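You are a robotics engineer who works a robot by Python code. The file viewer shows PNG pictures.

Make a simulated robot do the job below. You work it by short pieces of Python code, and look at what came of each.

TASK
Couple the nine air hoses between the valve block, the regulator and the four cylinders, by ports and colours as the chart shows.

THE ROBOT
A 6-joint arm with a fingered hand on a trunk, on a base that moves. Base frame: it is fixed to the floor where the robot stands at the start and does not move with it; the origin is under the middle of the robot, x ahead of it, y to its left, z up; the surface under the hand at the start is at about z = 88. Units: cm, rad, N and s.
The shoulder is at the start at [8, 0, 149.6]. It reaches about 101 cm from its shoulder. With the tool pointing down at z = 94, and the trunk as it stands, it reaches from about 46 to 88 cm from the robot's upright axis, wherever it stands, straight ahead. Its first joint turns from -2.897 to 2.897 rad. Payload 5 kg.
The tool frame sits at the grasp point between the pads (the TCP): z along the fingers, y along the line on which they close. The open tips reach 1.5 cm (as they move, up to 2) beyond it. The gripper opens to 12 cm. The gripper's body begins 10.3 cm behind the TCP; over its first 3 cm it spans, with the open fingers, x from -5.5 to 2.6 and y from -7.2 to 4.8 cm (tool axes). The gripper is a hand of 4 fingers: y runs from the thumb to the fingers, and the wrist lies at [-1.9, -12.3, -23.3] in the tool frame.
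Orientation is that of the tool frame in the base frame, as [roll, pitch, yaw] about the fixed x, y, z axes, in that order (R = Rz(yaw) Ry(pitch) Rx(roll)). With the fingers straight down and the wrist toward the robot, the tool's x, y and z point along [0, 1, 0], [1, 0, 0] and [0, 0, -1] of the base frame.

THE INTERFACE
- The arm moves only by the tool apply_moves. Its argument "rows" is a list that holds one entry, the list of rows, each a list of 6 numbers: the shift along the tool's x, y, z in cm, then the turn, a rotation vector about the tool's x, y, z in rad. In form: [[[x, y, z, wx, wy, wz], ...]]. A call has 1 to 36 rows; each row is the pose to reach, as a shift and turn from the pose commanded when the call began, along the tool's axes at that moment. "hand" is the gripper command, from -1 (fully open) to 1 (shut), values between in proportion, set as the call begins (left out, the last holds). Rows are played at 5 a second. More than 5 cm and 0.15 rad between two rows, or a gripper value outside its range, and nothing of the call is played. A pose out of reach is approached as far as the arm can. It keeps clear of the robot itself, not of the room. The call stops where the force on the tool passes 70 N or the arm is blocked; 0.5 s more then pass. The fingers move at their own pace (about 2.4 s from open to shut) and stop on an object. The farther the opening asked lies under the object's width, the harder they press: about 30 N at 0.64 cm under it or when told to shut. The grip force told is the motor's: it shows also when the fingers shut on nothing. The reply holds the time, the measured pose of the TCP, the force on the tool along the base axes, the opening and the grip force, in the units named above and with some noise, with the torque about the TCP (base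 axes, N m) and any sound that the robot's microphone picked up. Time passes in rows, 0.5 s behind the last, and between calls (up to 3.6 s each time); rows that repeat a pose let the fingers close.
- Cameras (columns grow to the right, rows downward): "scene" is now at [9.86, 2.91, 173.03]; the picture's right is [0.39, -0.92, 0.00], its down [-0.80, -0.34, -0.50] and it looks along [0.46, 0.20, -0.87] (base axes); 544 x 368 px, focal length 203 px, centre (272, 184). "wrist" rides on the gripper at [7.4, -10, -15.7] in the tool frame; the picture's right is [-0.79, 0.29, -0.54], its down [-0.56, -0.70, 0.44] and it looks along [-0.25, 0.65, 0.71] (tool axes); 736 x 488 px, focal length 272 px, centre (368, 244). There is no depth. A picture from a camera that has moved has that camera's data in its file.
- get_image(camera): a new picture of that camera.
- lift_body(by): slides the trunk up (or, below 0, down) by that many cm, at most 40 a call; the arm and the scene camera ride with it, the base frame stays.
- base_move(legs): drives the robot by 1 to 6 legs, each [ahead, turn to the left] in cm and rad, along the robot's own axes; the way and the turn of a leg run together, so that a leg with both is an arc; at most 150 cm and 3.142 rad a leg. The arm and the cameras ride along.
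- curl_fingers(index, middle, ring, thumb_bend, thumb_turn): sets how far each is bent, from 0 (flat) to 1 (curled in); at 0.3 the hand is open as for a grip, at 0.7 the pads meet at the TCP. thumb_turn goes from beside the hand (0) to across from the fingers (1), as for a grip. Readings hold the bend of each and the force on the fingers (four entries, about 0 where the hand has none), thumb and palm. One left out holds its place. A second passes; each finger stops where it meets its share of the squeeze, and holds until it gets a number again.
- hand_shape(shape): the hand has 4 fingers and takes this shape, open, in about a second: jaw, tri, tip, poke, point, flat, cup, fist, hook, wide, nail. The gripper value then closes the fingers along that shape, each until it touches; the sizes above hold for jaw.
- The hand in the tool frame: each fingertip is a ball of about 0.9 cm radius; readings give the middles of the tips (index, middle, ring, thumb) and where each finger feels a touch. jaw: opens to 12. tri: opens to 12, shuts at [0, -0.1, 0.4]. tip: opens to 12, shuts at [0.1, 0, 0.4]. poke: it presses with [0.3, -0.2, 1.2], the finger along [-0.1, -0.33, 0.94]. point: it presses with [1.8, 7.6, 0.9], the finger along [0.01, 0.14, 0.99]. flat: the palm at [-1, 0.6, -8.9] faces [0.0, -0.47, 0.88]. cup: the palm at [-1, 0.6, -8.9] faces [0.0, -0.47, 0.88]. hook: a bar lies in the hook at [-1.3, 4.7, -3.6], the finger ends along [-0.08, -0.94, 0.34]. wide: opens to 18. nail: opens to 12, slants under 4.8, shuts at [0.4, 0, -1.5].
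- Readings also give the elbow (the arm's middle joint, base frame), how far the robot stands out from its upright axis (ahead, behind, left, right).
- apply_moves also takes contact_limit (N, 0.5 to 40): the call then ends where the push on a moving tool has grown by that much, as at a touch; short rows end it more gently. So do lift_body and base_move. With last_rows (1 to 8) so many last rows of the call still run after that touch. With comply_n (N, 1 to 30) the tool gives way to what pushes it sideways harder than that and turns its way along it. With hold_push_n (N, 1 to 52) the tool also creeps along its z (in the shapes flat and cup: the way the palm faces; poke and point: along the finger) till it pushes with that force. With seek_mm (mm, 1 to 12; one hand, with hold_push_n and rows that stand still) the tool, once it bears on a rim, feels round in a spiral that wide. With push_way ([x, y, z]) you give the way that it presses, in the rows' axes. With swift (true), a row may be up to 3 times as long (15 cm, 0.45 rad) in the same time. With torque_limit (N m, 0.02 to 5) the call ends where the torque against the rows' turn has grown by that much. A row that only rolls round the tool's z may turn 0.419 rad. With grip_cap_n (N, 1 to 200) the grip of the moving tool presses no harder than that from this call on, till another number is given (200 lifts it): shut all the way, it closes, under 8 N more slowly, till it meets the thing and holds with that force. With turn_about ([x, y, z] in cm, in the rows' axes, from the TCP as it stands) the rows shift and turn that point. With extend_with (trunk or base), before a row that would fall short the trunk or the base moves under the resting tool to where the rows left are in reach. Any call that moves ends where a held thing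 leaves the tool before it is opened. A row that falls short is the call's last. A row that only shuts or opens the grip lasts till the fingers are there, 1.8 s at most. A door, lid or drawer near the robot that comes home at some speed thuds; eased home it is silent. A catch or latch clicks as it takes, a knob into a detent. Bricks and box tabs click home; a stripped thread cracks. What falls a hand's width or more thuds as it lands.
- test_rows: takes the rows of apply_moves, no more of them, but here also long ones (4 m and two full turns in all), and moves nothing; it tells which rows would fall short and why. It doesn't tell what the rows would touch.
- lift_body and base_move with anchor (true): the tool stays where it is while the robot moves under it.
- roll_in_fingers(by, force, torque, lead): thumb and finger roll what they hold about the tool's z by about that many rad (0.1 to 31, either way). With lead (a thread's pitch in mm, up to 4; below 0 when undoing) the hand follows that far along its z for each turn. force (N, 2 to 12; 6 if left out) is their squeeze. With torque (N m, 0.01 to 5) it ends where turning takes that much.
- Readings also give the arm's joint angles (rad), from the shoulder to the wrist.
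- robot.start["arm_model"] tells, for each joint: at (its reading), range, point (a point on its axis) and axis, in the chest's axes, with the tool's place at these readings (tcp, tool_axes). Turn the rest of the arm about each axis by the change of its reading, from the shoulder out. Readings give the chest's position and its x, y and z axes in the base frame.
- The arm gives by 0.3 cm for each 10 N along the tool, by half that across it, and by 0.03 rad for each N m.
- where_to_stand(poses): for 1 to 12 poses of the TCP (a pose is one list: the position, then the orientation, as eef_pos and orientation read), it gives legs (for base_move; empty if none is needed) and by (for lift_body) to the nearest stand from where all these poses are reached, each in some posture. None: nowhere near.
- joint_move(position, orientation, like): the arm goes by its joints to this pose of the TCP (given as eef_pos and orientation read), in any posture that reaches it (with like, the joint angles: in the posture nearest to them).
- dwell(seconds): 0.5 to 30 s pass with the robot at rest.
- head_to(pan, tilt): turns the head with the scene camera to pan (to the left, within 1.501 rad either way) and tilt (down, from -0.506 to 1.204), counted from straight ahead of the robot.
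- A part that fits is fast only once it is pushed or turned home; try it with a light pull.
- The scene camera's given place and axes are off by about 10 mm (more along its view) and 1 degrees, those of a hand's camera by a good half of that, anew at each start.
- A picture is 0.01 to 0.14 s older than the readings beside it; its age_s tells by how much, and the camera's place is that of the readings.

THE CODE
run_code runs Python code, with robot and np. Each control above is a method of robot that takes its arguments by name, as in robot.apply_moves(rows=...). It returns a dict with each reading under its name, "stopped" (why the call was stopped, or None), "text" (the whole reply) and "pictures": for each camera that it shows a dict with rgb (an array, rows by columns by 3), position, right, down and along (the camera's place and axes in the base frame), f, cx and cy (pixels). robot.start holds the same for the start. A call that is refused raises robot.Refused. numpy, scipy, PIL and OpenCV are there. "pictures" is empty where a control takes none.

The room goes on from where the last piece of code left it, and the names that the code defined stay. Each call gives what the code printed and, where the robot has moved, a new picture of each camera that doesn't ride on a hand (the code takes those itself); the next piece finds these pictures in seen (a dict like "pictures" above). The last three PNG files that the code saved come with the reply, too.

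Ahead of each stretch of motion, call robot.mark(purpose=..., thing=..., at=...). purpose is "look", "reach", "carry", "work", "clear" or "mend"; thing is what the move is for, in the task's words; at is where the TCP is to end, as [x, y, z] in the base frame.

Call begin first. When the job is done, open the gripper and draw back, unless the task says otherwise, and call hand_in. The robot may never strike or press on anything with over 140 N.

Request:
begin()

```text
The code runs in /workdir/runs/start0.
t: 0.0
eef_pos: [71.48, 1.69, 123.48]
orientation: [3.141, 0.001, 1.57]
wrist_force: [0.6, -0.8, -0.1]
moment: [0.02, -0.01, 0.01]
finger_gap: 11.96
finger_force: 0.0
shape: jaw
bend: [0.3, 0.3, 0.3, 0.3, 0.97]
finger forces: [0.1, 0.1, 0.1, 0.0, 0.1, 0.0]
fingertips: [[0.73, 6.78, 0.42], [-1.42, 6.89, 0.53], [-3.52, 6.92, -0.02], [0.0, -6.89, 0.21]]
joint angles: [0.003, 0.693, 0.0, 1.855, 0.002, -1.902, -0.002]
elbow: [37.14, -0.04, 120.71]
trunk travel left (down, up): [-77.5, 6.5]
robot x, y, heading: [0.23, 0.2, 0.001]
stands out: [80.7, 29.6, 33.8, 33.8]
chest position: [-0.08, -0.04, 149.61]
chest axes: [[1.0, 0.0, -0.0001], [0.0, 1.0, 0.0], [0.0001, 0.0, 1.0]]
head pan, tilt: [0.403, 1.047]
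at 0 s; pictures: scene
```

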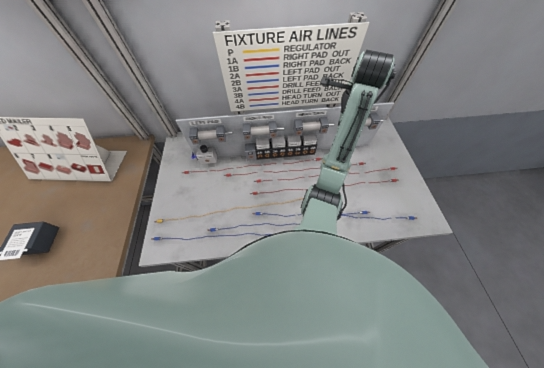

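```python
import numpy as np, cv2, json
from PIL import Image
print(robot.start.keys())
print(robot.start['arm_model'])
r=robot.get_image(camera='scene'); print(r.keys()); 
s=r['pictures']['scene']; print({k:v for k,v in s.items() if k!='rgb'})
w=robot.get_image(camera='wrist')['pictures']['wrist']; print({k:v for k,v in w.items() if k!='rgb'})
Image.fromarray(s['rgb']).resize((1632,1104),Image.LANCZOS).save('s.png')
Image.fromarray(w['rgb']).resize((1472,976),Image.LANCZOS).save('w.png')
```

```text
dict_keys(['stopped', 'text', 't', 'eef_pos', 'orientation', 'wrist_force', 'moment', 'finger_gap', 'finger_force', 'shape', 'bend', 'finger forces', 'fingertips', 'joint angles', 'elbow', 'trunk travel left (down, up)', 'robot x, y, heading', 'stands out', 'chest position', 'chest axes', 'head pan, tilt', 'pictures', 'arm_model'])
{'at': [0.00367, 0.69272, 0.0, 1.85598, 0.00227, -1.90293, -0.00209], 'range': [[-2.86234, 2.86234], [-1.15192, 2.16421], [0.0, 0.0], [0.03491, 2.56563], [-2.86234, 2.86234], [-2.00713, 2.00713], [-3.00197, 3.00197]], 'point': [[7.98, 0.0, 10.51], [7.98, 0.0, 0.01], [15.78, -0.03, -9.39], [36.97, -0.11, -28.84], [46.25, -0.14, -21.99], [59.16, -0.19, -2.82], [63.38, -0.19, -8.41]], 'axis': [[0.0001, 0.0, -1.0], [-0.0037, -1.0, 0.0], [0.0, 0.0, 0.0], [-0.0037, -1.0, 0.0], [0.5586, -0.0021, 0.8294], [-0.0018, -1.0, -0.0013], [0.602, 0.0, -0.7985]], 'slides': [False, False, False, False, False, False, False], 'tcp': [71.46, 1.75, -26.11], 'tool_axes': [[0.0001, 1.0, 0.0], [1.0, -0.0001, 0.0002], [0.0002, 0.0, -1.0]]}
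dict_keys(['stopped', 'text', 'taken', 'pictures'])
{'position': array([  9.86,   2.91, 173.03]), 'right': array([ 0.3919, -0.92  ,  0.    ]), 'down': array([-0.7965, -0.3392, -0.5006]), 'along': array([ 0.4605,  0.1962, -0.8657]), 'f': 203.0, 'cx': 272.0, 'cy': 184.0, 'age_s': 0.04}
{'position': array([ 61.43,   9.28, 139.26]), 'right': array([ 0.2881, -0.7891,  0.5426]), 'down': array([-0.7003, -0.56  , -0.4426]), 'along': array([ 0.6531, -0.2524, -0.7139]), 'f': 271.7, 'cx': 368.0, 'cy': 244.0, 'age_s': 0.041}
at 0 s; pictures: s.png, w.png
```

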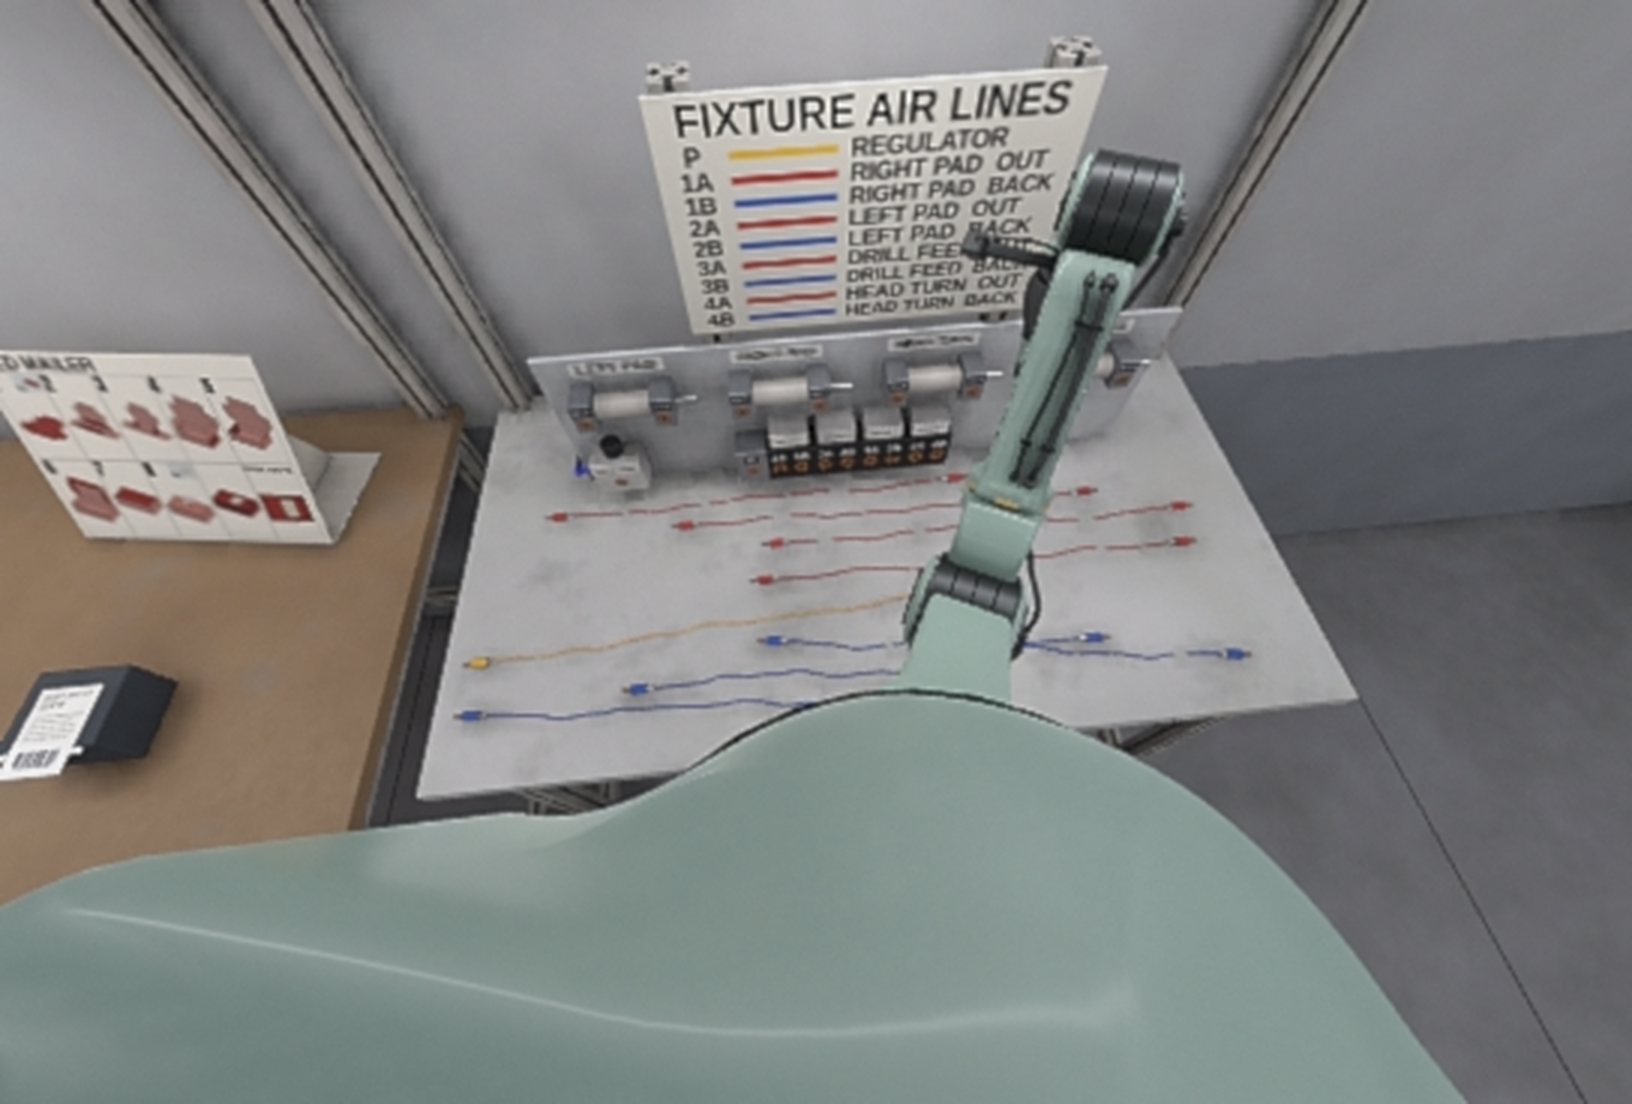

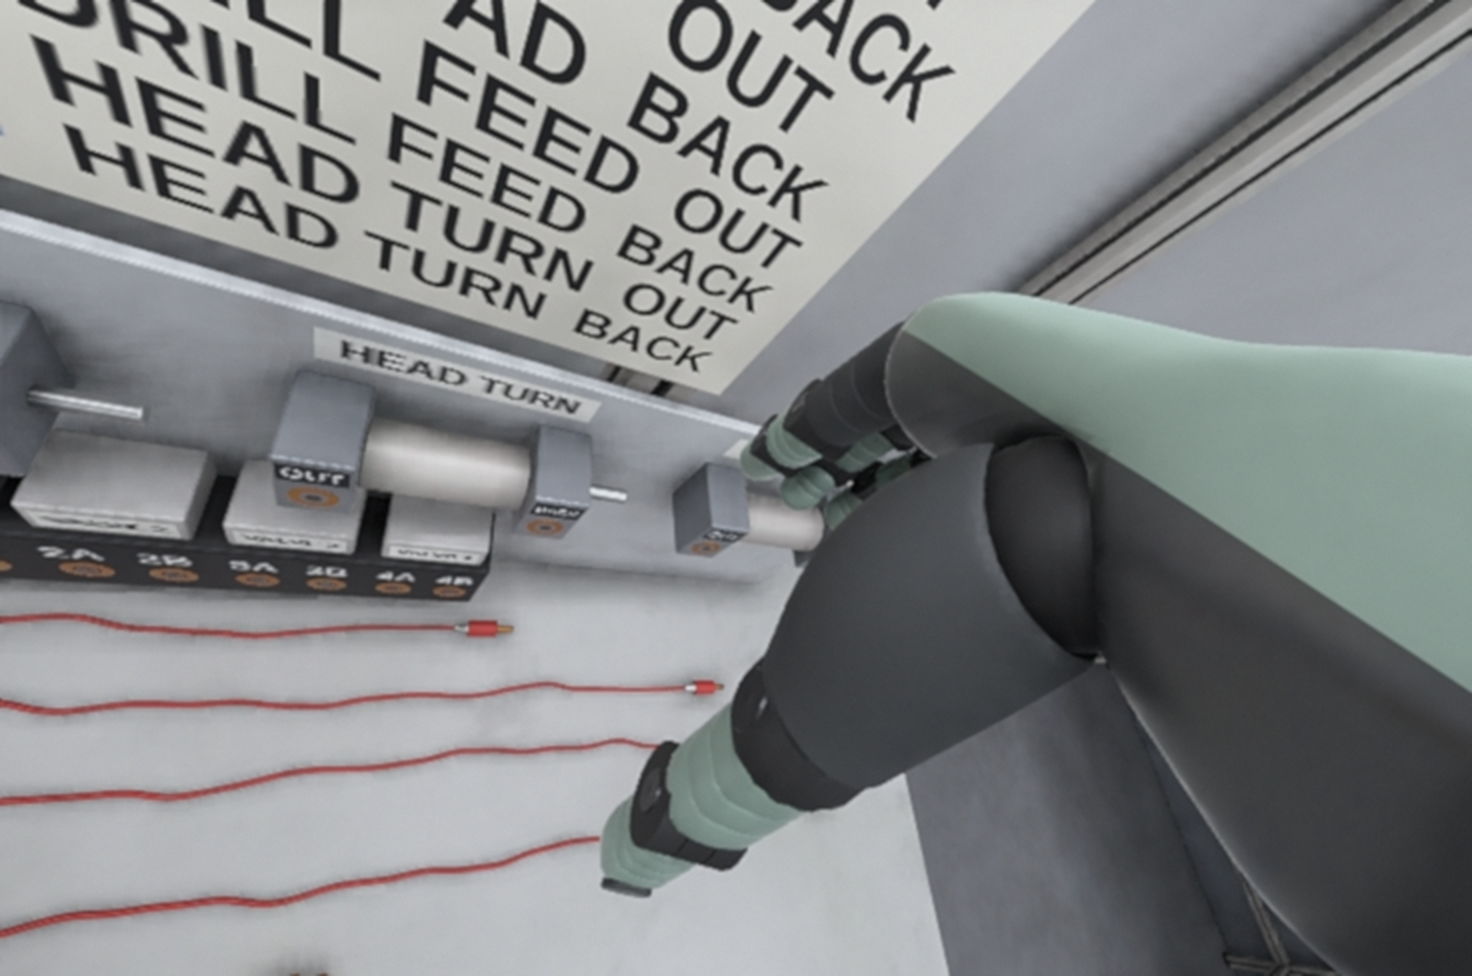

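```python
from scipy.spatial.transform import Rotation as Rot
np.set_printoptions(precision=2,suppress=True,linewidth=160)
def ray(c,u,v):
    d=np.array(c['along'])+np.array(c['right'])*(u-c['cx'])/c['f']+np.array(c['down'])*(v-c['cy'])/c['f']
    return np.array(c['position'],float),d/np.linalg.norm(d)
def onz(c,u,v,z):
    o,d=ray(c,u,v); return o+d*(z-o[2])/d[2]
def onx(c,u,v,x):
    o,d=ray(c,u,v); return o+d*(x-o[0])/d[0]
def proj(c,p):
    q=np.array(p,float)-np.array(c['position']); z=q@np.array(c['along'])
    return np.array([c['cx']+c['f']*(q@np.array(c['right']))/z, c['cy']+c['f']*(q@np.array(c['down']))/z])
def tri(obs):
    A=np.zeros((3,3));b=np.zeros(3)
    for c,u,v in obs:
        o,d=ray(c,u,v); M=np.eye(3)-np.outer(d,d); A+=M; b+=M@o
    p=np.linalg.solve(A,b)
    return p,[proj(c,p)-[u,v] for c,u,v in obs]
def grab(cam,n=4):
    ims=[robot.get_image(camera=cam)['pictures'][cam] for i in range(n)]
    c=dict(ims[-1]); c['rgb']=np.mean([i['rgb'].astype(float) for i in ims],0).round().astype(np.uint8)
    for k in ('position','right','down','along'): c[k]=np.mean([i[k] for i in ims],0)
    return c
from PIL import ImageDraw
def crop(c,x0,y0,x1,y1,k,name,marks=(),grid=20):
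    im=Image.fromarray(c['rgb']).crop((x0,y0,x1,y1)).resize(((x1-x0)*k,(y1-y0)*k),Image.BICUBIC)
    d=ImageDraw.Draw(im)
    if grid:
        for x in range((x0//grid+1)*grid,x1,grid):
            X=(x-x0+.5)*k; d.line([X,0,X,8],fill=(255,255,0)); d.text((X+2,8),str(x),fill=(255,255,0))
        for y in range((y0//grid+1)*grid,y1,grid):
            Y=(y-y0+.5)*k; d.line([0,Y,8,Y],fill=(255,255,0)); d.text((10,Y-5),str(y),fill=(255,255,0))
    for m in marks:
        X=(m[0]-x0+.5)*k;Y=(m[1]-y0+.5)*k
        d.line([X-5,Y,X+5,Y],fill=(0,255,0)); d.line([X,Y-5,X,Y+5],fill=(0,255,0))
    im.save(name)
S0=grab('scene',8); W0=grab('wrist',8)
crop(S0,170,95,400,185,7,'a.png')
crop(S0,135,150,460,270,5,'b.png')
crop(W0,0,150,420,380,4,'c.png')
for n,(u,v) in dict(FL=(139,265),FR=(452,233),BL=(167,138),panelL=(190,160)).items(): print(n,onz(S0,u,v,88))
```

```text
FL [ 0.76 55.87 88.  ]
FR [ 62.93 -57.55  88.  ]
BL [59.4  87.56 88.  ]
panelL [51.65 67.   88.  ]
at 0 s; pictures: a.png, b.png, c.png
```

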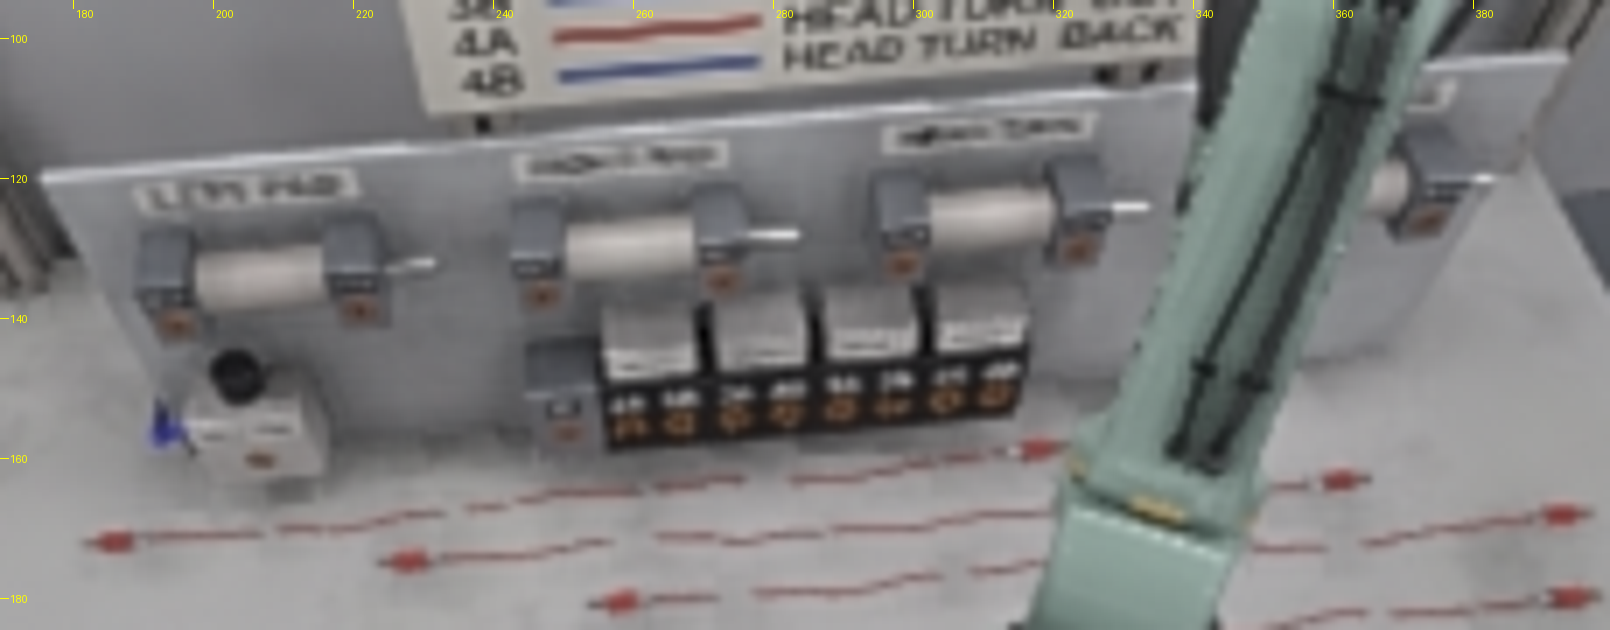

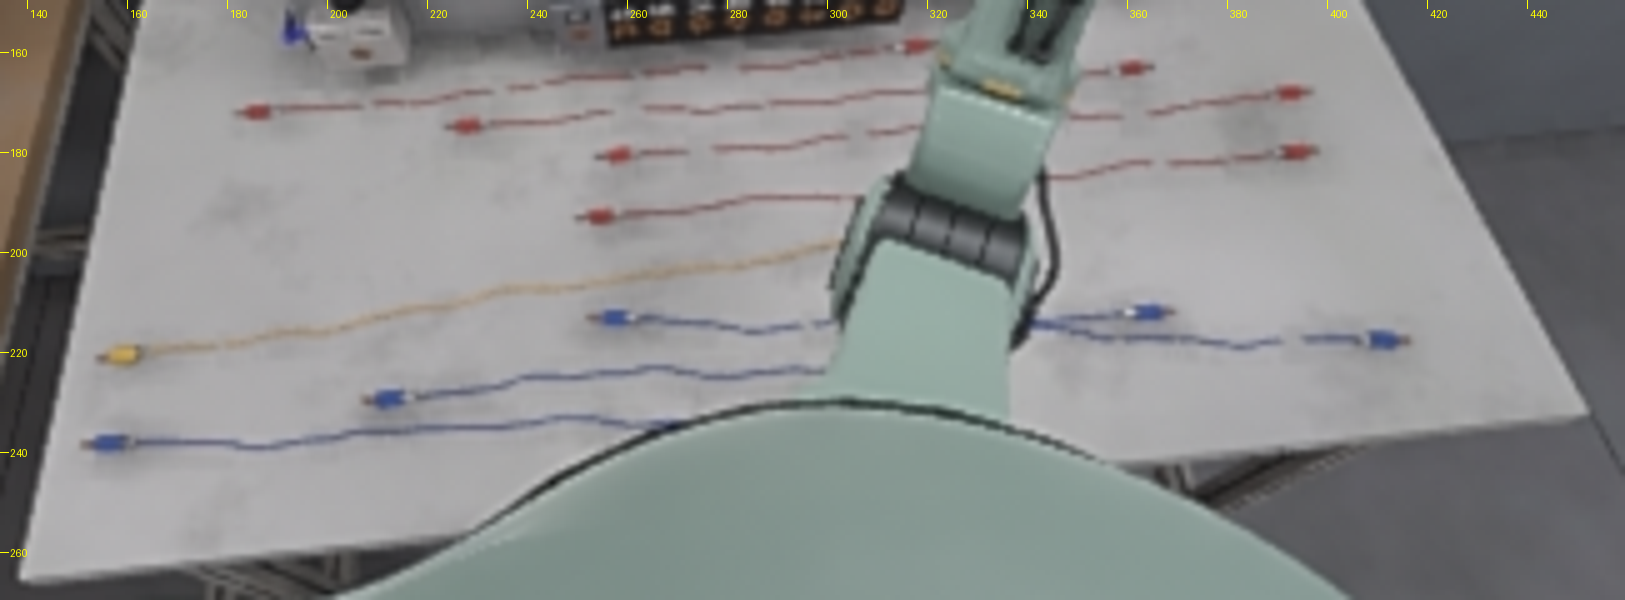

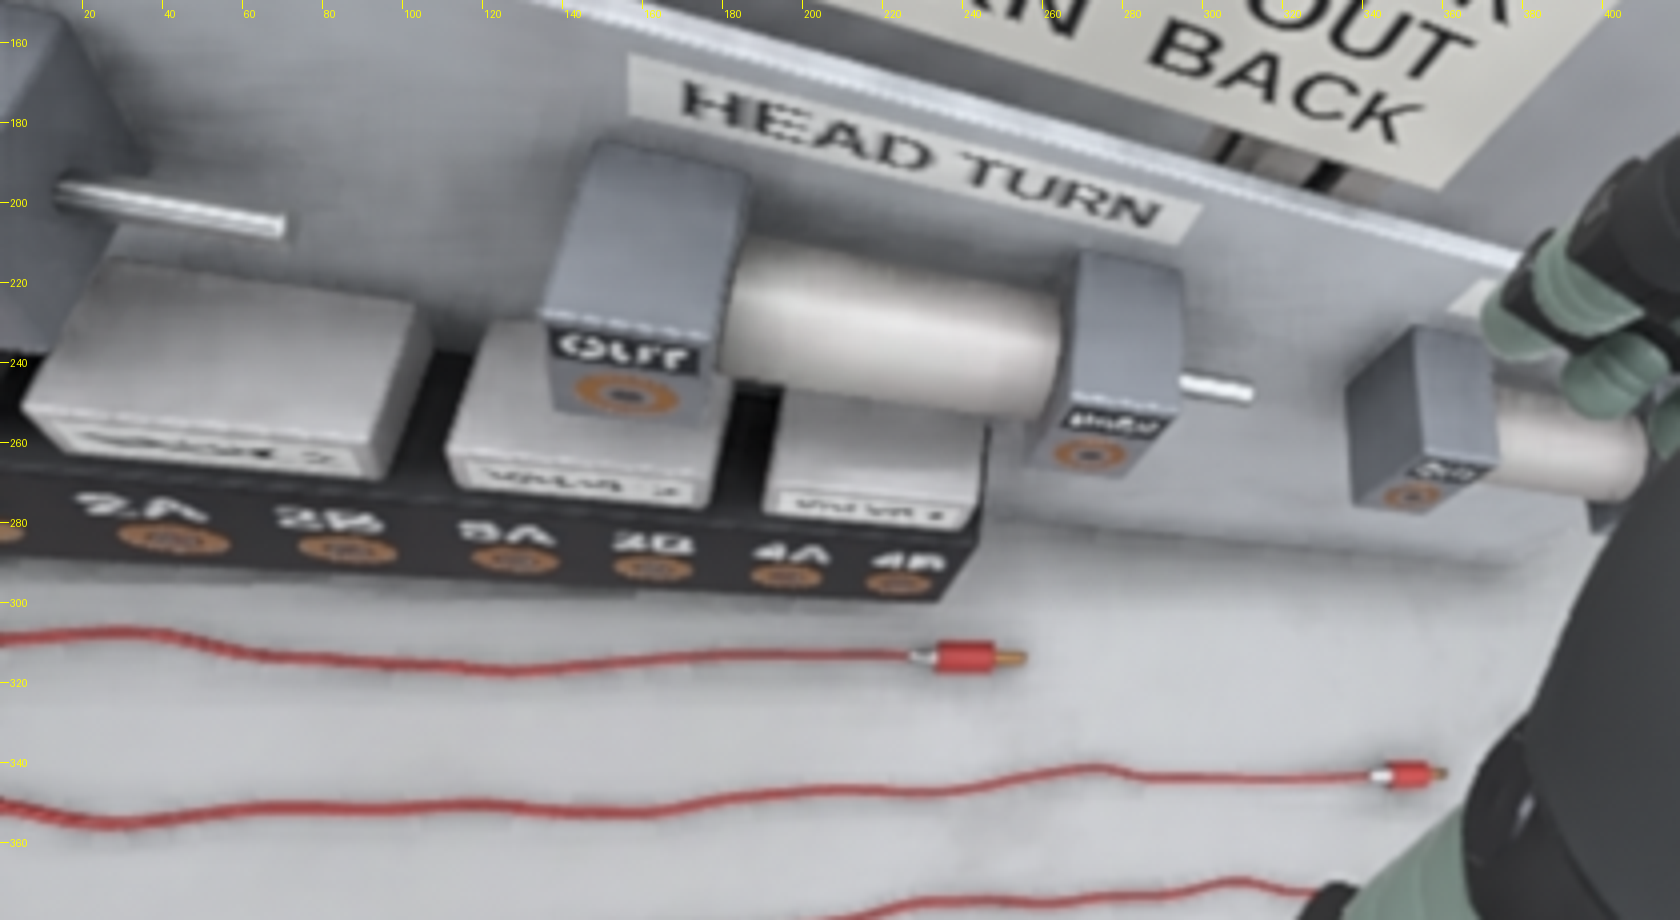

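```python
pts={'red1R':((317.5,158.3),(240.3,313.3)),'red2R':((360.5,162.8),(352,342.6)),
'HT out':((298.3,132),(156,247.8)),'HT back':((323.3,129.8),(271.5,262.8)),
'4B':((311.3,150.5),(223.5,294.6)),'4A':((304.3,151.3),(195.7,293)),'3B':((296.8,152),(162.4,291)),'3A':((289.3,152.5),(128,288.8)),'2B':((281.5,153),(86,286.5)),'2A':((274,153.5),(42.5,284))}
for k,(a,b) in pts.items():
    p,e=tri([(S0,*a),(W0,*b)]); print(k,p,np.array(e).ravel())
ends={'r1L':(185.5,171.8),'r1R':(317.5,158.3),'r2L':(227.5,174.3),'r2R':(360.5,162.8),'r3L':(258,180.3),'r3R':(392,167.7),'r4L':(254,192.5),'r4R':(393.5,179.5),'yL':(158.5,220),'b1L':(257,212.7),'b1R':(410.8,217.3),'b2L':(211.5,229),'b2R':(364,211.7),'b3L':(155.5,237.8)}
for k,a in ends.items(): print(k,onz(S0,*a,88.6))
```

```text
red1R [77.09  7.25 89.74] [-1.82 -0.33  5.36  1.98]
red2R [ 82.94 -13.98  89.18] [-1.36  0.47  3.23 -0.39]
HT out [ 72.3   17.9  109.02] [-1.41 -1.07  6.26  5.9 ]
HT back [ 78.33   8.32 107.97] [-1.41 -0.14  4.74  1.81]
4B [76.67 11.1  94.65] [-1.53 -0.43  4.84  2.35]
4A [74.86 14.18 94.76] [-1.6  -0.65  5.43  3.17]
3B [72.87 17.45 95.09] [-1.67 -0.91  6.17  4.21]
3A [71.13 20.63 95.21] [-1.5  -0.99  6.08  4.58]
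2B [69.18 23.92 95.55] [-1.42 -1.12  6.45  5.24]
2A [67.49 27.07 95.57] [-1.26 -1.13  6.46  5.46]
r1L [44.35 64.4  88.6 ]
r1R [78.17  6.38 88.6 ]
r2L [51.25 44.44 88.6 ]
r2R [ 84.03 -14.68  88.6 ]
r3L [54.02 29.11 88.6 ]
r3R [ 87.19 -29.86  88.6 ]
r4L [47.23 28.01 88.6 ]
r4R [ 80.27 -31.36  88.6 ]
yL [18.72 60.45 88.6 ]
b1L [38.61 22.4  88.6 ]
b1R [ 63.11 -40.6   88.6 ]
b2L [24.31 37.07 88.6 ]
b2R [ 57.72 -21.23  88.6 ]
b3L [11.93 56.55 88.6 ]
at 0 s; pictures: none, as the robot has not moved
```

```python
lib = r'''
import numpy as np, cv2
from scipy.spatial.transform import Rotation as Rot, Slerp
from scipy.optimize import least_squares
AM=robot.start['arm_model']
Q0=np.array(AM['at']); RNG=np.array(AM['range']); PT=np.array(AM['point']); AX=np.array(AM['axis'])
T0p=np.array(AM['tcp']); T0R=np.array(AM['tool_axes']).T
u_,s_,vt_=np.linalg.svd(T0R); T0R=u_@vt_
JI=[0,1,3,4,5,6]
def fk(q,chest=(0,0,149.6),head=0.0):
    R=Rot.from_euler('z',head).as_matrix(); p=np.array(chest,float); pts=[]
    for i in range(7):
        pts.append(p+R@PT[i])
        if i==2: continue
        a=AX[i]/np.linalg.norm(AX[i]); Ri=Rot.from_rotvec(a*(q[i]-Q0[i])).as_matrix()
        p=p+R@(PT[i]-Ri@PT[i]); R=R@Ri
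    return p+R@T0p,R@T0R,pts
def ik(p,R,q0,chest=(0,0,149.6),head=0.0):
    def f(x):
        q=np.zeros(7); q[JI]=x; a,B,_=fk(q,chest,head)
        return np.r_[a-p,20*Rot.from_matrix(B.T@R).as_rotvec()]
    x0=np.clip(np.array(q0)[JI],RNG[JI,0]+1e-3,RNG[JI,1]-1e-3)
    s=least_squares(f,x0,bounds=(RNG[JI,0],RNG[JI,1]),max_nfev=60)
    q=np.zeros(7); q[JI]=s.x
    return q,np.linalg.norm(s.fun)
def RofO(o): return Rot.from_euler('xyz',o).as_matrix()
def OofR(R): return Rot.from_matrix(R).as_euler('xyz')
'''
open('lib.py','w').write(lib); exec(lib)
TH=0.522
N=np.array([np.cos(TH),np.sin(TH),0]); T=np.array([-np.sin(TH),np.cos(TH),0]); Z=np.array([0,0,1.])
def B(u,v,z): return u*N+v*T+z*Z
def toB(p): p=np.array(p); return np.array([p@N,p@T,p[2]])
def Rstd(d,a):   # plug dir d (horizontal), tip along +x
    x=np.cos(a)*d+np.sin(a)*Z; z=np.sin(a)*d-np.cos(a)*Z; return np.c_[x,np.cross(z,x),z]
def Rmir(d,a):
    x=-np.cos(a)*d-np.sin(a)*Z; z=np.sin(a)*d-np.cos(a)*Z; return np.c_[x,np.cross(z,x),z]
print(fk(robot.start['joint angles'])[:2])
for k,a in ends.items(): print(k,toB(onz(S0,*a,88.7)))
for k,(a,b) in pts.items(): print(k,toB(tri([(S0,*a),(W0,*b)])[0]))
def onu(c,a,b,u):
    o,d=ray(c,a,b); return o+d*(u-o@N)/(d@N)
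for k,a in dict(LPo=(194.5,140.5),LPb=(220.5,138.5),RPo=(246.5,136.3),RPb=(272.3,134.2),HTo=(298.3,132),HTb=(323.3,129.8),DFb=(373.5,125.5),P=(250.3,155.7),reg=(206.3,159.7),A1=(259.3,155),B4=(311.3,150.5)).items(): print(k,toB(onu(S0,*a,72)))
qs=np.array(robot.start['joint angles'])
for nm,p,R in [('r1L',B(70.5,33.7,89),Rstd(T,.5)),('r2L',B(66.6,13,89),Rstd(T,.6)),('r4L',B(55,1,89),Rstd(T,.6)),('b1L',B(44.6,0,89),Rstd(T,.6)),('b3L',B(38.5,43,89),Rstd(T,.6)),('r3R',B(60.7,-69,89),Rmir(-T,.8)),('b1R',B(34.5,-66,89),Rmir(-T,.8)),('P',B(71,1.5,95),Rstd(N,.6)),('4B',B(71,-28.6,95),Rstd(N,.6)),('LPo',B(71,28,108),Rstd(N,.6)),('LPo m',B(71,28,108),Rmir(N,.8)),('HTb m',B(71,-32,108),Rmir(N,.8)),('reg',B(71,25,95),Rstd(N,.6))]:
    for cz in (149.6,140):
        q,e=ik(p,R,qs,(0,0,cz)); print(nm,cz,q,round(e,2),toB(fk(q,(0,0,cz))[2][3]))
```

```text
(array([ 71.49,   1.79, 123.49]), array([[-0.,  1.,  0.],
       [ 1.,  0., -0.],
       [-0.,  0., -1.]]))
r1L [70.49 33.67 88.7 ]
r1R [ 70.87 -33.42  88.7 ]
r2L [66.52 12.95 88.7 ]
r2R [ 65.45 -54.56  88.7 ]
r3L [61.28 -1.7  88.7 ]
r3R [ 60.63 -69.28  88.7 ]
r4L [54.85  0.73 88.7 ]
r4R [ 53.89 -67.14  88.7 ]
yL [46.32 43.01 88.7 ]
b1L [44.6   0.16 88.7 ]
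b1R [ 34.43 -66.59  88.7 ]
b2L [39.52 19.99 88.7 ]
b2R [ 39.41 -47.13  88.7 ]
b3L [38.51 43.02 88.7 ]
red1R [ 70.43 -32.16  89.74]
red2R [ 64.93 -53.48  89.18]
HT out [ 71.6  -20.54 109.02]
HT back [ 72.05 -31.84 107.97]
4B [ 71.99 -28.61  94.65]
4A [ 71.96 -25.04  94.76]
3B [ 71.86 -21.21  95.09]
3A [ 71.95 -17.58  95.21]
2B [ 71.89 -13.76  95.55]
2A [ 72.   -10.19  95.57]
LPo [ 72.    22.98 108.31]
LPb [ 72.    12.18 108.13]
RPo [ 72.     1.16 108.06]
RPb [ 72.    -9.96 107.94]
HTo [ 72.   -21.35 107.87]
HTb [ 72.   -32.48 107.86]
DFb [ 72.   -55.39 107.75]
P [72.    0.78 94.64]
reg [72.   21.83 94.77]
A1 [72.   -3.6  94.53]
B4 [ 72.   -29.46  94.19]
r1L 149.6 [-0.97  0.52  0.    0.93  0.13 -0.67  0.55] 0.0 [ 28.22   6.32 116.25]
r1L 140 [-0.97  0.5   0.    1.26  0.1  -0.97  0.6 ] 0.0 [ 27.5    5.97 106.1 ]
r2L 149.6 [-0.57  0.24  0.    1.33  0.57 -0.9   0.05] 0.0 [ 20.36  -3.35 110.99]
r2L 140 [-0.57  0.25  0.    1.6   0.48 -1.14  0.21] 0.0 [ 20.61  -3.34 101.48]
r4L 149.6 [-0.26 -0.02  0.    1.66  0.71 -1.14 -0.2 ] 0.0 [  9.76  -4.76 108.82]
r4L 140 [-0.26 -0.    0.    1.92  0.65 -1.36 -0.01] 0.0 [10.59 -4.99 99.29]
b1L 149.6 [-0.12 -0.26  0.    1.88  0.76 -1.22 -0.32] 0.0 [  0.88  -1.42 109.24]
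b1L 140 [-0.12 -0.24  0.    2.14  0.72 -1.43 -0.12] 0.0 [ 1.61 -1.73 99.52]
b3L 149.6 [-1.55 -0.01  0.    1.65 -0.39 -0.86  1.37] 0.0 [  8.67  -1.07 108.85]
b3L 140 [-1.55  0.01  0.    1.9  -0.32 -1.12  1.26] 0.0 [ 9.11 -0.33 99.33]
r3R 149.6 [ 0.35  0.88  0.    0.21  0.81 -0.14 -1.91] 2.56 [ 28.64 -30.03 126.75]
r3R 140 [ 0.35  0.77  0.    0.7   0.2  -0.51 -1.28] 0.0 [ 26.94 -27.95 113.61]
b1R 149.6 [ 0.73  0.29  0.    1.25  0.64 -0.72 -1.84] 0.0 [ 11.68 -18.5  111.67]
b1R 140 [ 0.73  0.29  0.    1.53  0.5  -0.96 -1.64] 0.0 [ 11.65 -18.43 102.04]
P 149.6 [-0.87  0.37  0.    1.32 -0.81 -1.43  2.13] 0.0 [ 24.07   2.19 113.  ]
P 140 [-0.87  0.4   0.    1.55 -0.8  -1.61  1.94] 0.0 [ 25.23   2.61 104.04]
4B 149.6 [-0.28  0.32  0.    1.39 -0.57 -1.06  1.65] 0.0 [ 23.07  -8.02 112.26]
4B 140 [-0.28  0.36  0.    1.61 -0.52 -1.29  1.5 ] 0.0 [ 24.46  -8.37 103.32]
LPo 149.6 [-1.25  0.81  0.    0.93 -0.86 -1.75  2.35] 0.0 [ 30.83  17.48 124.3 ]
LPo 140 [-1.25  0.86  0.    1.11 -0.91 -1.89  2.17] 0.0 [ 31.82  18.37 116.5 ]
LPo m 149.6 [-0.91  0.43  0.    1.6   0.39 -1.12 -1.47] 0.0 [ 25.78   3.64 114.13]
LPo m 140 [-0.91  0.53  0.    1.73  0.36 -1.34 -1.37] 0.0 [ 29.13   4.99 106.86]
HTb m 149.6 [ 0.17  0.7   0.    1.11  0.98 -1.65 -2.37] 0.0 [ 29.52 -22.68 121.11]
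HTb m 140 [ 0.17  0.77  0.    1.27  1.01 -1.77 -2.18] 0.0 [ 30.97 -23.88 113.59]
reg 149.6 [-1.22  0.8   0.    0.56 -0.86 -1.47  2.61] 0.0 [ 31.38  16.48 124.  ]
reg 140 [-1.22  0.73  0.    0.97 -0.86 -1.7   2.35] 0.0 [ 30.02  15.35 112.35]
at 0 s; pictures: none, as the robot has not moved
```

```python
lib2 = r'''
from scipy.interpolate import CubicSpline, PchipInterpolator
class St: pass
st=St(); st.p=np.array(robot.start['eef_pos'],float); st.R=RofO(robot.start['orientation']); st.r=robot.start; st.log=[]
def meas(r=None):
    r=r or st.r; return np.array(r['eef_pos'],float),RofO(r['orientation'])
def show(r=None):
    r=r or st.r; p,R=meas(r)
    print('t %.1f'%r['t'],'B',toB(p),'err',toB(p-st.p),'rot %.3f'%np.linalg.norm(Rot.from_matrix(st.R.T@R).as_rotvec()),'F',toB(r['wrist_force']),'gap',r['finger_gap'],'ff',r['finger_force'],'stop',r['stopped'], {k:r[k] for k in r if 'sound' in k or 'hear' in k})
def torows(poses):
    return [list(map(float,np.r_[st.R.T@(p-st.p),Rot.from_matrix(st.R.T@R).as_rotvec()])) for p,R in poses]
def plan(wps,step=3.8,rstep=0.12,ease=True,nmin=2):
    P=[st.p]+[np.array(w[0],float) for w in wps]; Rs=[st.R]+[w[1] for w in wps]
    L=[0]
    for i in range(1,len(P)):
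        L.append(L[-1]+max(np.linalg.norm(P[i]-P[i-1])/step,np.linalg.norm(Rot.from_matrix(Rs[i-1].T@Rs[i]).as_rotvec())/rstep,1e-3))
    sp=PchipInterpolator(L,np.array(P)@np.c_[N,T,Z]) if len(P)>2 else None
    sl=Slerp(L,Rot.from_matrix(np.array(Rs)))
    def at(s):
        s=min(max(s,0),L[-1])
        p=np.c_[N,T,Z]@sp(s) if sp is not None else P[0]+(P[1]-P[0])*s/L[-1]
        return p,sl(s).as_matrix()
    ss=np.linspace(0,L[-1],400); ps=[at(s) for s in ss]
    dl=[max(np.linalg.norm(ps[i+1][0]-ps[i][0])/step,np.linalg.norm(Rot.from_matrix(ps[i][1].T@ps[i+1][1]).as_rotvec())/rstep)+1e-9 for i in range(399)]
    cl=np.r_[0,np.cumsum(dl)]; tot=cl[-1]
    n=max(nmin,int(np.ceil(tot)))
    while True:
        w=np.ones(n)
        if ease:
            for i,f in enumerate((0.35,0.7)):
                if i<n: w[i]=min(w[i],f); w[n-1-i]=min(w[n-1-i],f)
        if w.sum()>=tot: break
        n+=1
    c=np.cumsum(w)/w.sum()*tot
    return [at(np.interp(x,cl,ss)) for x in c]
def play(poses,quiet=False,**kw):
    i=0
    while i<len(poses):
        ch=poses[i:i+36]; i+=36
        r=robot.apply_moves(rows=[torows(ch)],**kw); st.r=r; st.log.append(r['text'])
        if r['stopped'] or kw.get('hold_push_n') or kw.get('comply_n'):
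            st.p,st.R=meas(r)
            if r['stopped']: break
        else: st.p,st.R=ch[-1]
    if not quiet: show()
    return r
def go(wps,step=3.8,rstep=0.12,ease=True,**kw): return play(plan(wps,step,rstep,ease),**kw)
def test(wps):
    ps=plan(wps); k=int(np.ceil(len(ps)/36)); ps=ps[::-1][::k][::-1]
    print(robot.test_rows(rows=[torows(ps)])['text'])
def mark(purpose,thing,p): robot.mark(purpose=purpose,thing=thing,at=[round(float(x),1) for x in p])
VIEWS=[]
def snap(n=4):
    c=grab('wrist',n); c['tp'],c['tR']=meas(); c['cp'],c['cR']=st.p.copy(),st.R.copy(); c['tips']=st.r['fingertips']; c['q']=st.r['joint angles']; VIEWS.append(c); return c
def save(c,name,k=2): Image.fromarray(c['rgb']).resize((c['rgb'].shape[1]*k,c['rgb'].shape[0]*k),Image.BICUBIC).save(name)
'''
open('lib2.py','w').write(lib2); exec(lib2)
W0['tp'],W0['tR']=meas(); W0['cp'],W0['cR']=meas(); W0['tips']=robot.start['fingertips']; VIEWS.append(W0)
Rp=Rstd(T,0.5)
test([(B(58,25,104),Rp)])
mark('reach','left end of the rear red hose',B(60,28,100))
r=robot.hand_shape(shape='tip'); st.r=r; print(r['text'])
c=snap(); save(c,'a.png')
```

```text
every row is in reach
fingertips at the last pose, as now bent (base frame): [[43.2, 54.8, 104.1], [44.2, 53.2, 102.9], [45.3, 51.4, 102.3], [31.7, 47.3, 103.9]]
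t: 0.9
eef_pos: [71.47, 1.69, 123.5]
orientation: [3.141, 0.001, 1.57]
wrist_force: [-0.1, 0.9, 0.1]
moment: [0.0, 0.04, 0.0]
finger_gap: 11.61
finger_force: 0.1
shape: tip
bend: [0.32, 0.9, 0.94, 0.3, 0.97]
finger forces: [0.1, 0.1, 0.0, 0.1, 0.0, 0.0]
fingertips: [[0.0, 6.4, 0.51], [-1.21, -0.54, -5.03], [-3.28, -0.79, -6.35], [0.04, -7.04, 0.17]]
joint angles: [0.003, 0.693, 0.0, 1.857, 0.002, -1.902, -0.002]
elbow: [37.14, -0.04, 120.71]
trunk travel left (down, up): [-77.5, 6.5]
robot x, y, heading: [0.23, 0.2, 0.001]
stands out: [79.1, 29.6, 33.8, 33.8]
chest position: [-0.1, -0.04, 149.61]
chest axes: [[1.0, 0.0, 0.0], [0.0, 1.0, 0.0], [0.0, 0.0, 1.0]]
head pan, tilt: [0.403, 1.047]
at 1 s; pictures: scene, a.png
```

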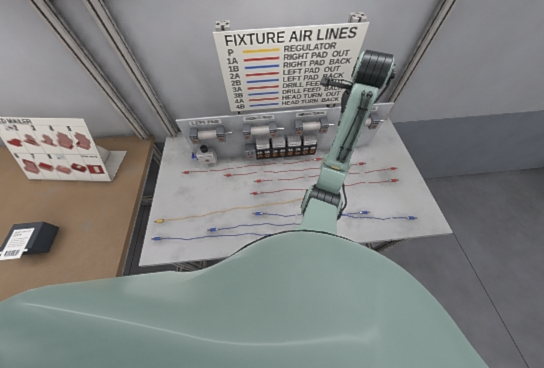

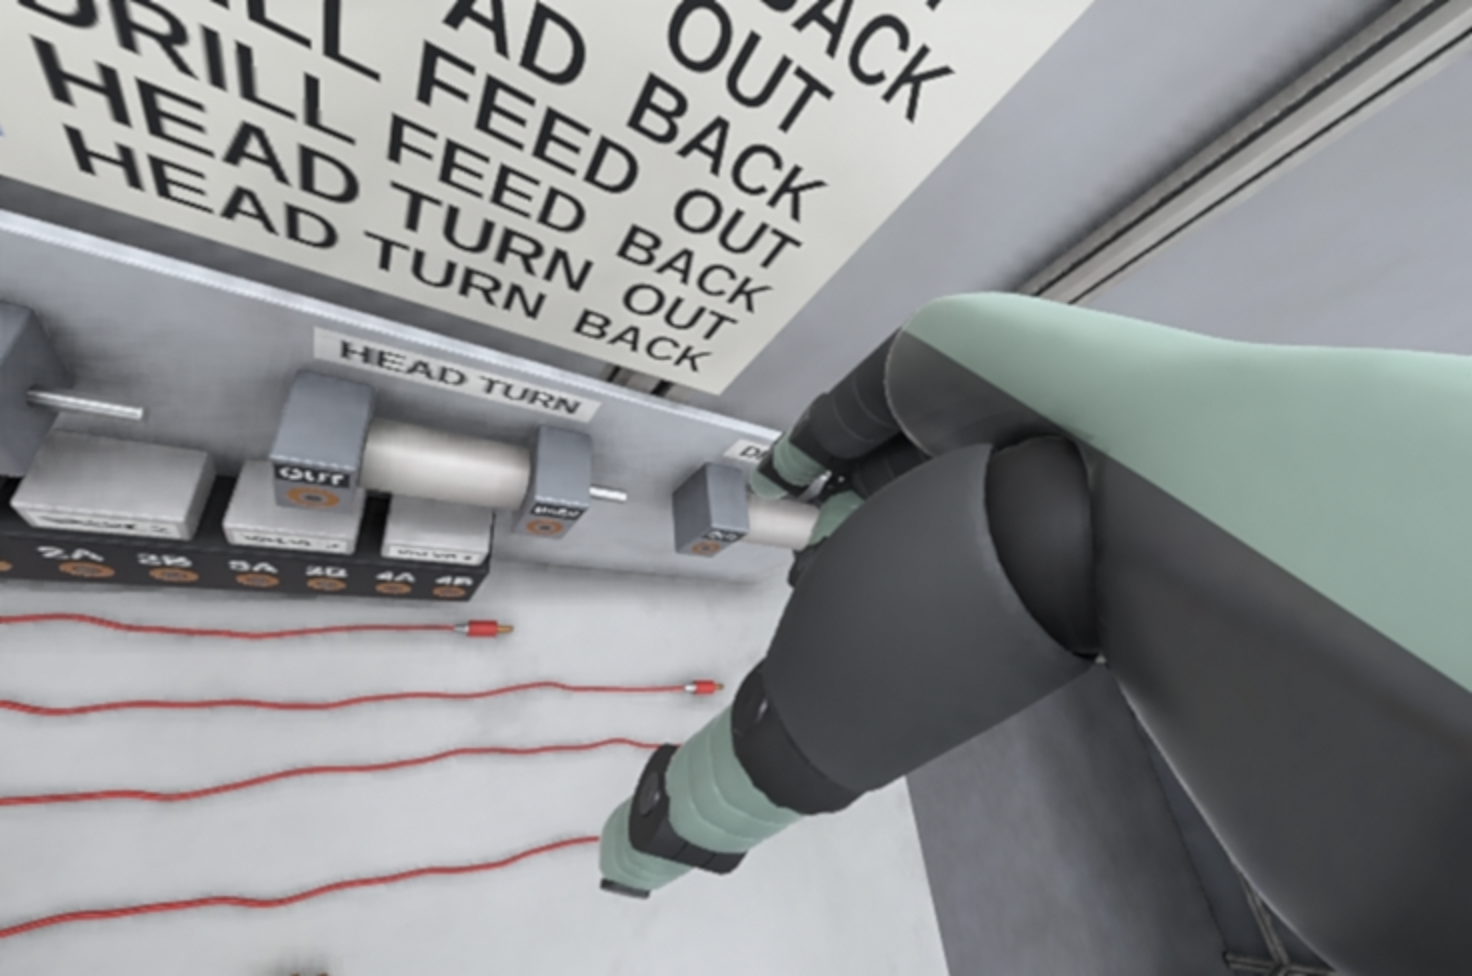

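```python
def hv(gap): return float(np.clip(1-gap/6,-1,1))
sl=Slerp([0,1],Rot.from_matrix([st.R,Rp]))
go([(B(60,-22,111),sl(0.5).as_matrix())],hand=hv(3.4)); c1=snap(); save(c1,'a.png')
print(st.r['fingertips'],st.r['bend'])
go([(B(59,-4,104),Rp)]); c2=snap(); save(c2,'b.png')
go([(B(59,16,101),Rp)]); c3=snap(); save(c3,'c.png')
print(st.r['text'])
```

```text
t 2.8 B [ 60.18 -21.93 111.21] err [0.18 0.07 0.21] rot 0.002 F [-0.01 -0.22  0.1 ] gap 3.41 ff 0.5 stop None {}
[[0.18, 2.35, 0.41], [-1.16, -0.46, -5.59], [-3.29, -0.87, -6.61], [0.06, -2.61, 0.29]] [0.6, 0.93, 0.95, 0.58, 1.0]
t 4.6 B [ 58.91  -4.11 104.14] err [-0.09 -0.11  0.14] rot 0.005 F [-0.15 -0.26 -0.7 ] gap 3.47 ff 0.1 stop None {}
t 6.8 B [ 59.06  16.17 101.19] err [0.06 0.17 0.19] rot 0.004 F [-0.25  0.37 -0.2 ] gap 3.47 ff 0.0 stop None {}
t: 6.8
eef_pos: [43.13, 43.46, 101.19]
orientation: [3.141, -0.504, 2.093]
wrist_force: [-0.4, 0.2, -0.2]
moment: [0.01, -0.02, 0.01]
finger_gap: 3.47
finger_force: 0.0
shape: tip
bend: [0.58, 0.93, 0.95, 0.58, 1.0]
finger forces: [0.0, 0.0, 0.0, 0.0, 0.0, 0.0]
fingertips: [[0.11, 2.61, 0.5], [-1.19, -0.42, -5.49], [-3.3, -0.79, -6.52], [-0.02, -2.71, 0.3]]
joint angles: [-0.702, 0.105, 0.0, 1.911, 0.288, -1.271, 0.374]
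elbow: [14.54, 5.02, 109.55]
joints allow a turn about the tool's z of: [1.222, -2.269]
trunk travel left (down, up): [-77.5, 6.5]
robot x, y, heading: [0.23, 0.2, 0.001]
stands out: [51.7, 29.6, 46.4, 33.8]
chest position: [-0.11, -0.03, 149.61]
chest axes: [[1.0, 0.0, 0.0001], [0.0, 1.0, 0.0], [-0.0001, 0.0, 1.0]]
head pan, tilt: [0.403, 1.047]
at 7 s; pictures: scene, a.png, b.png, c.png
```

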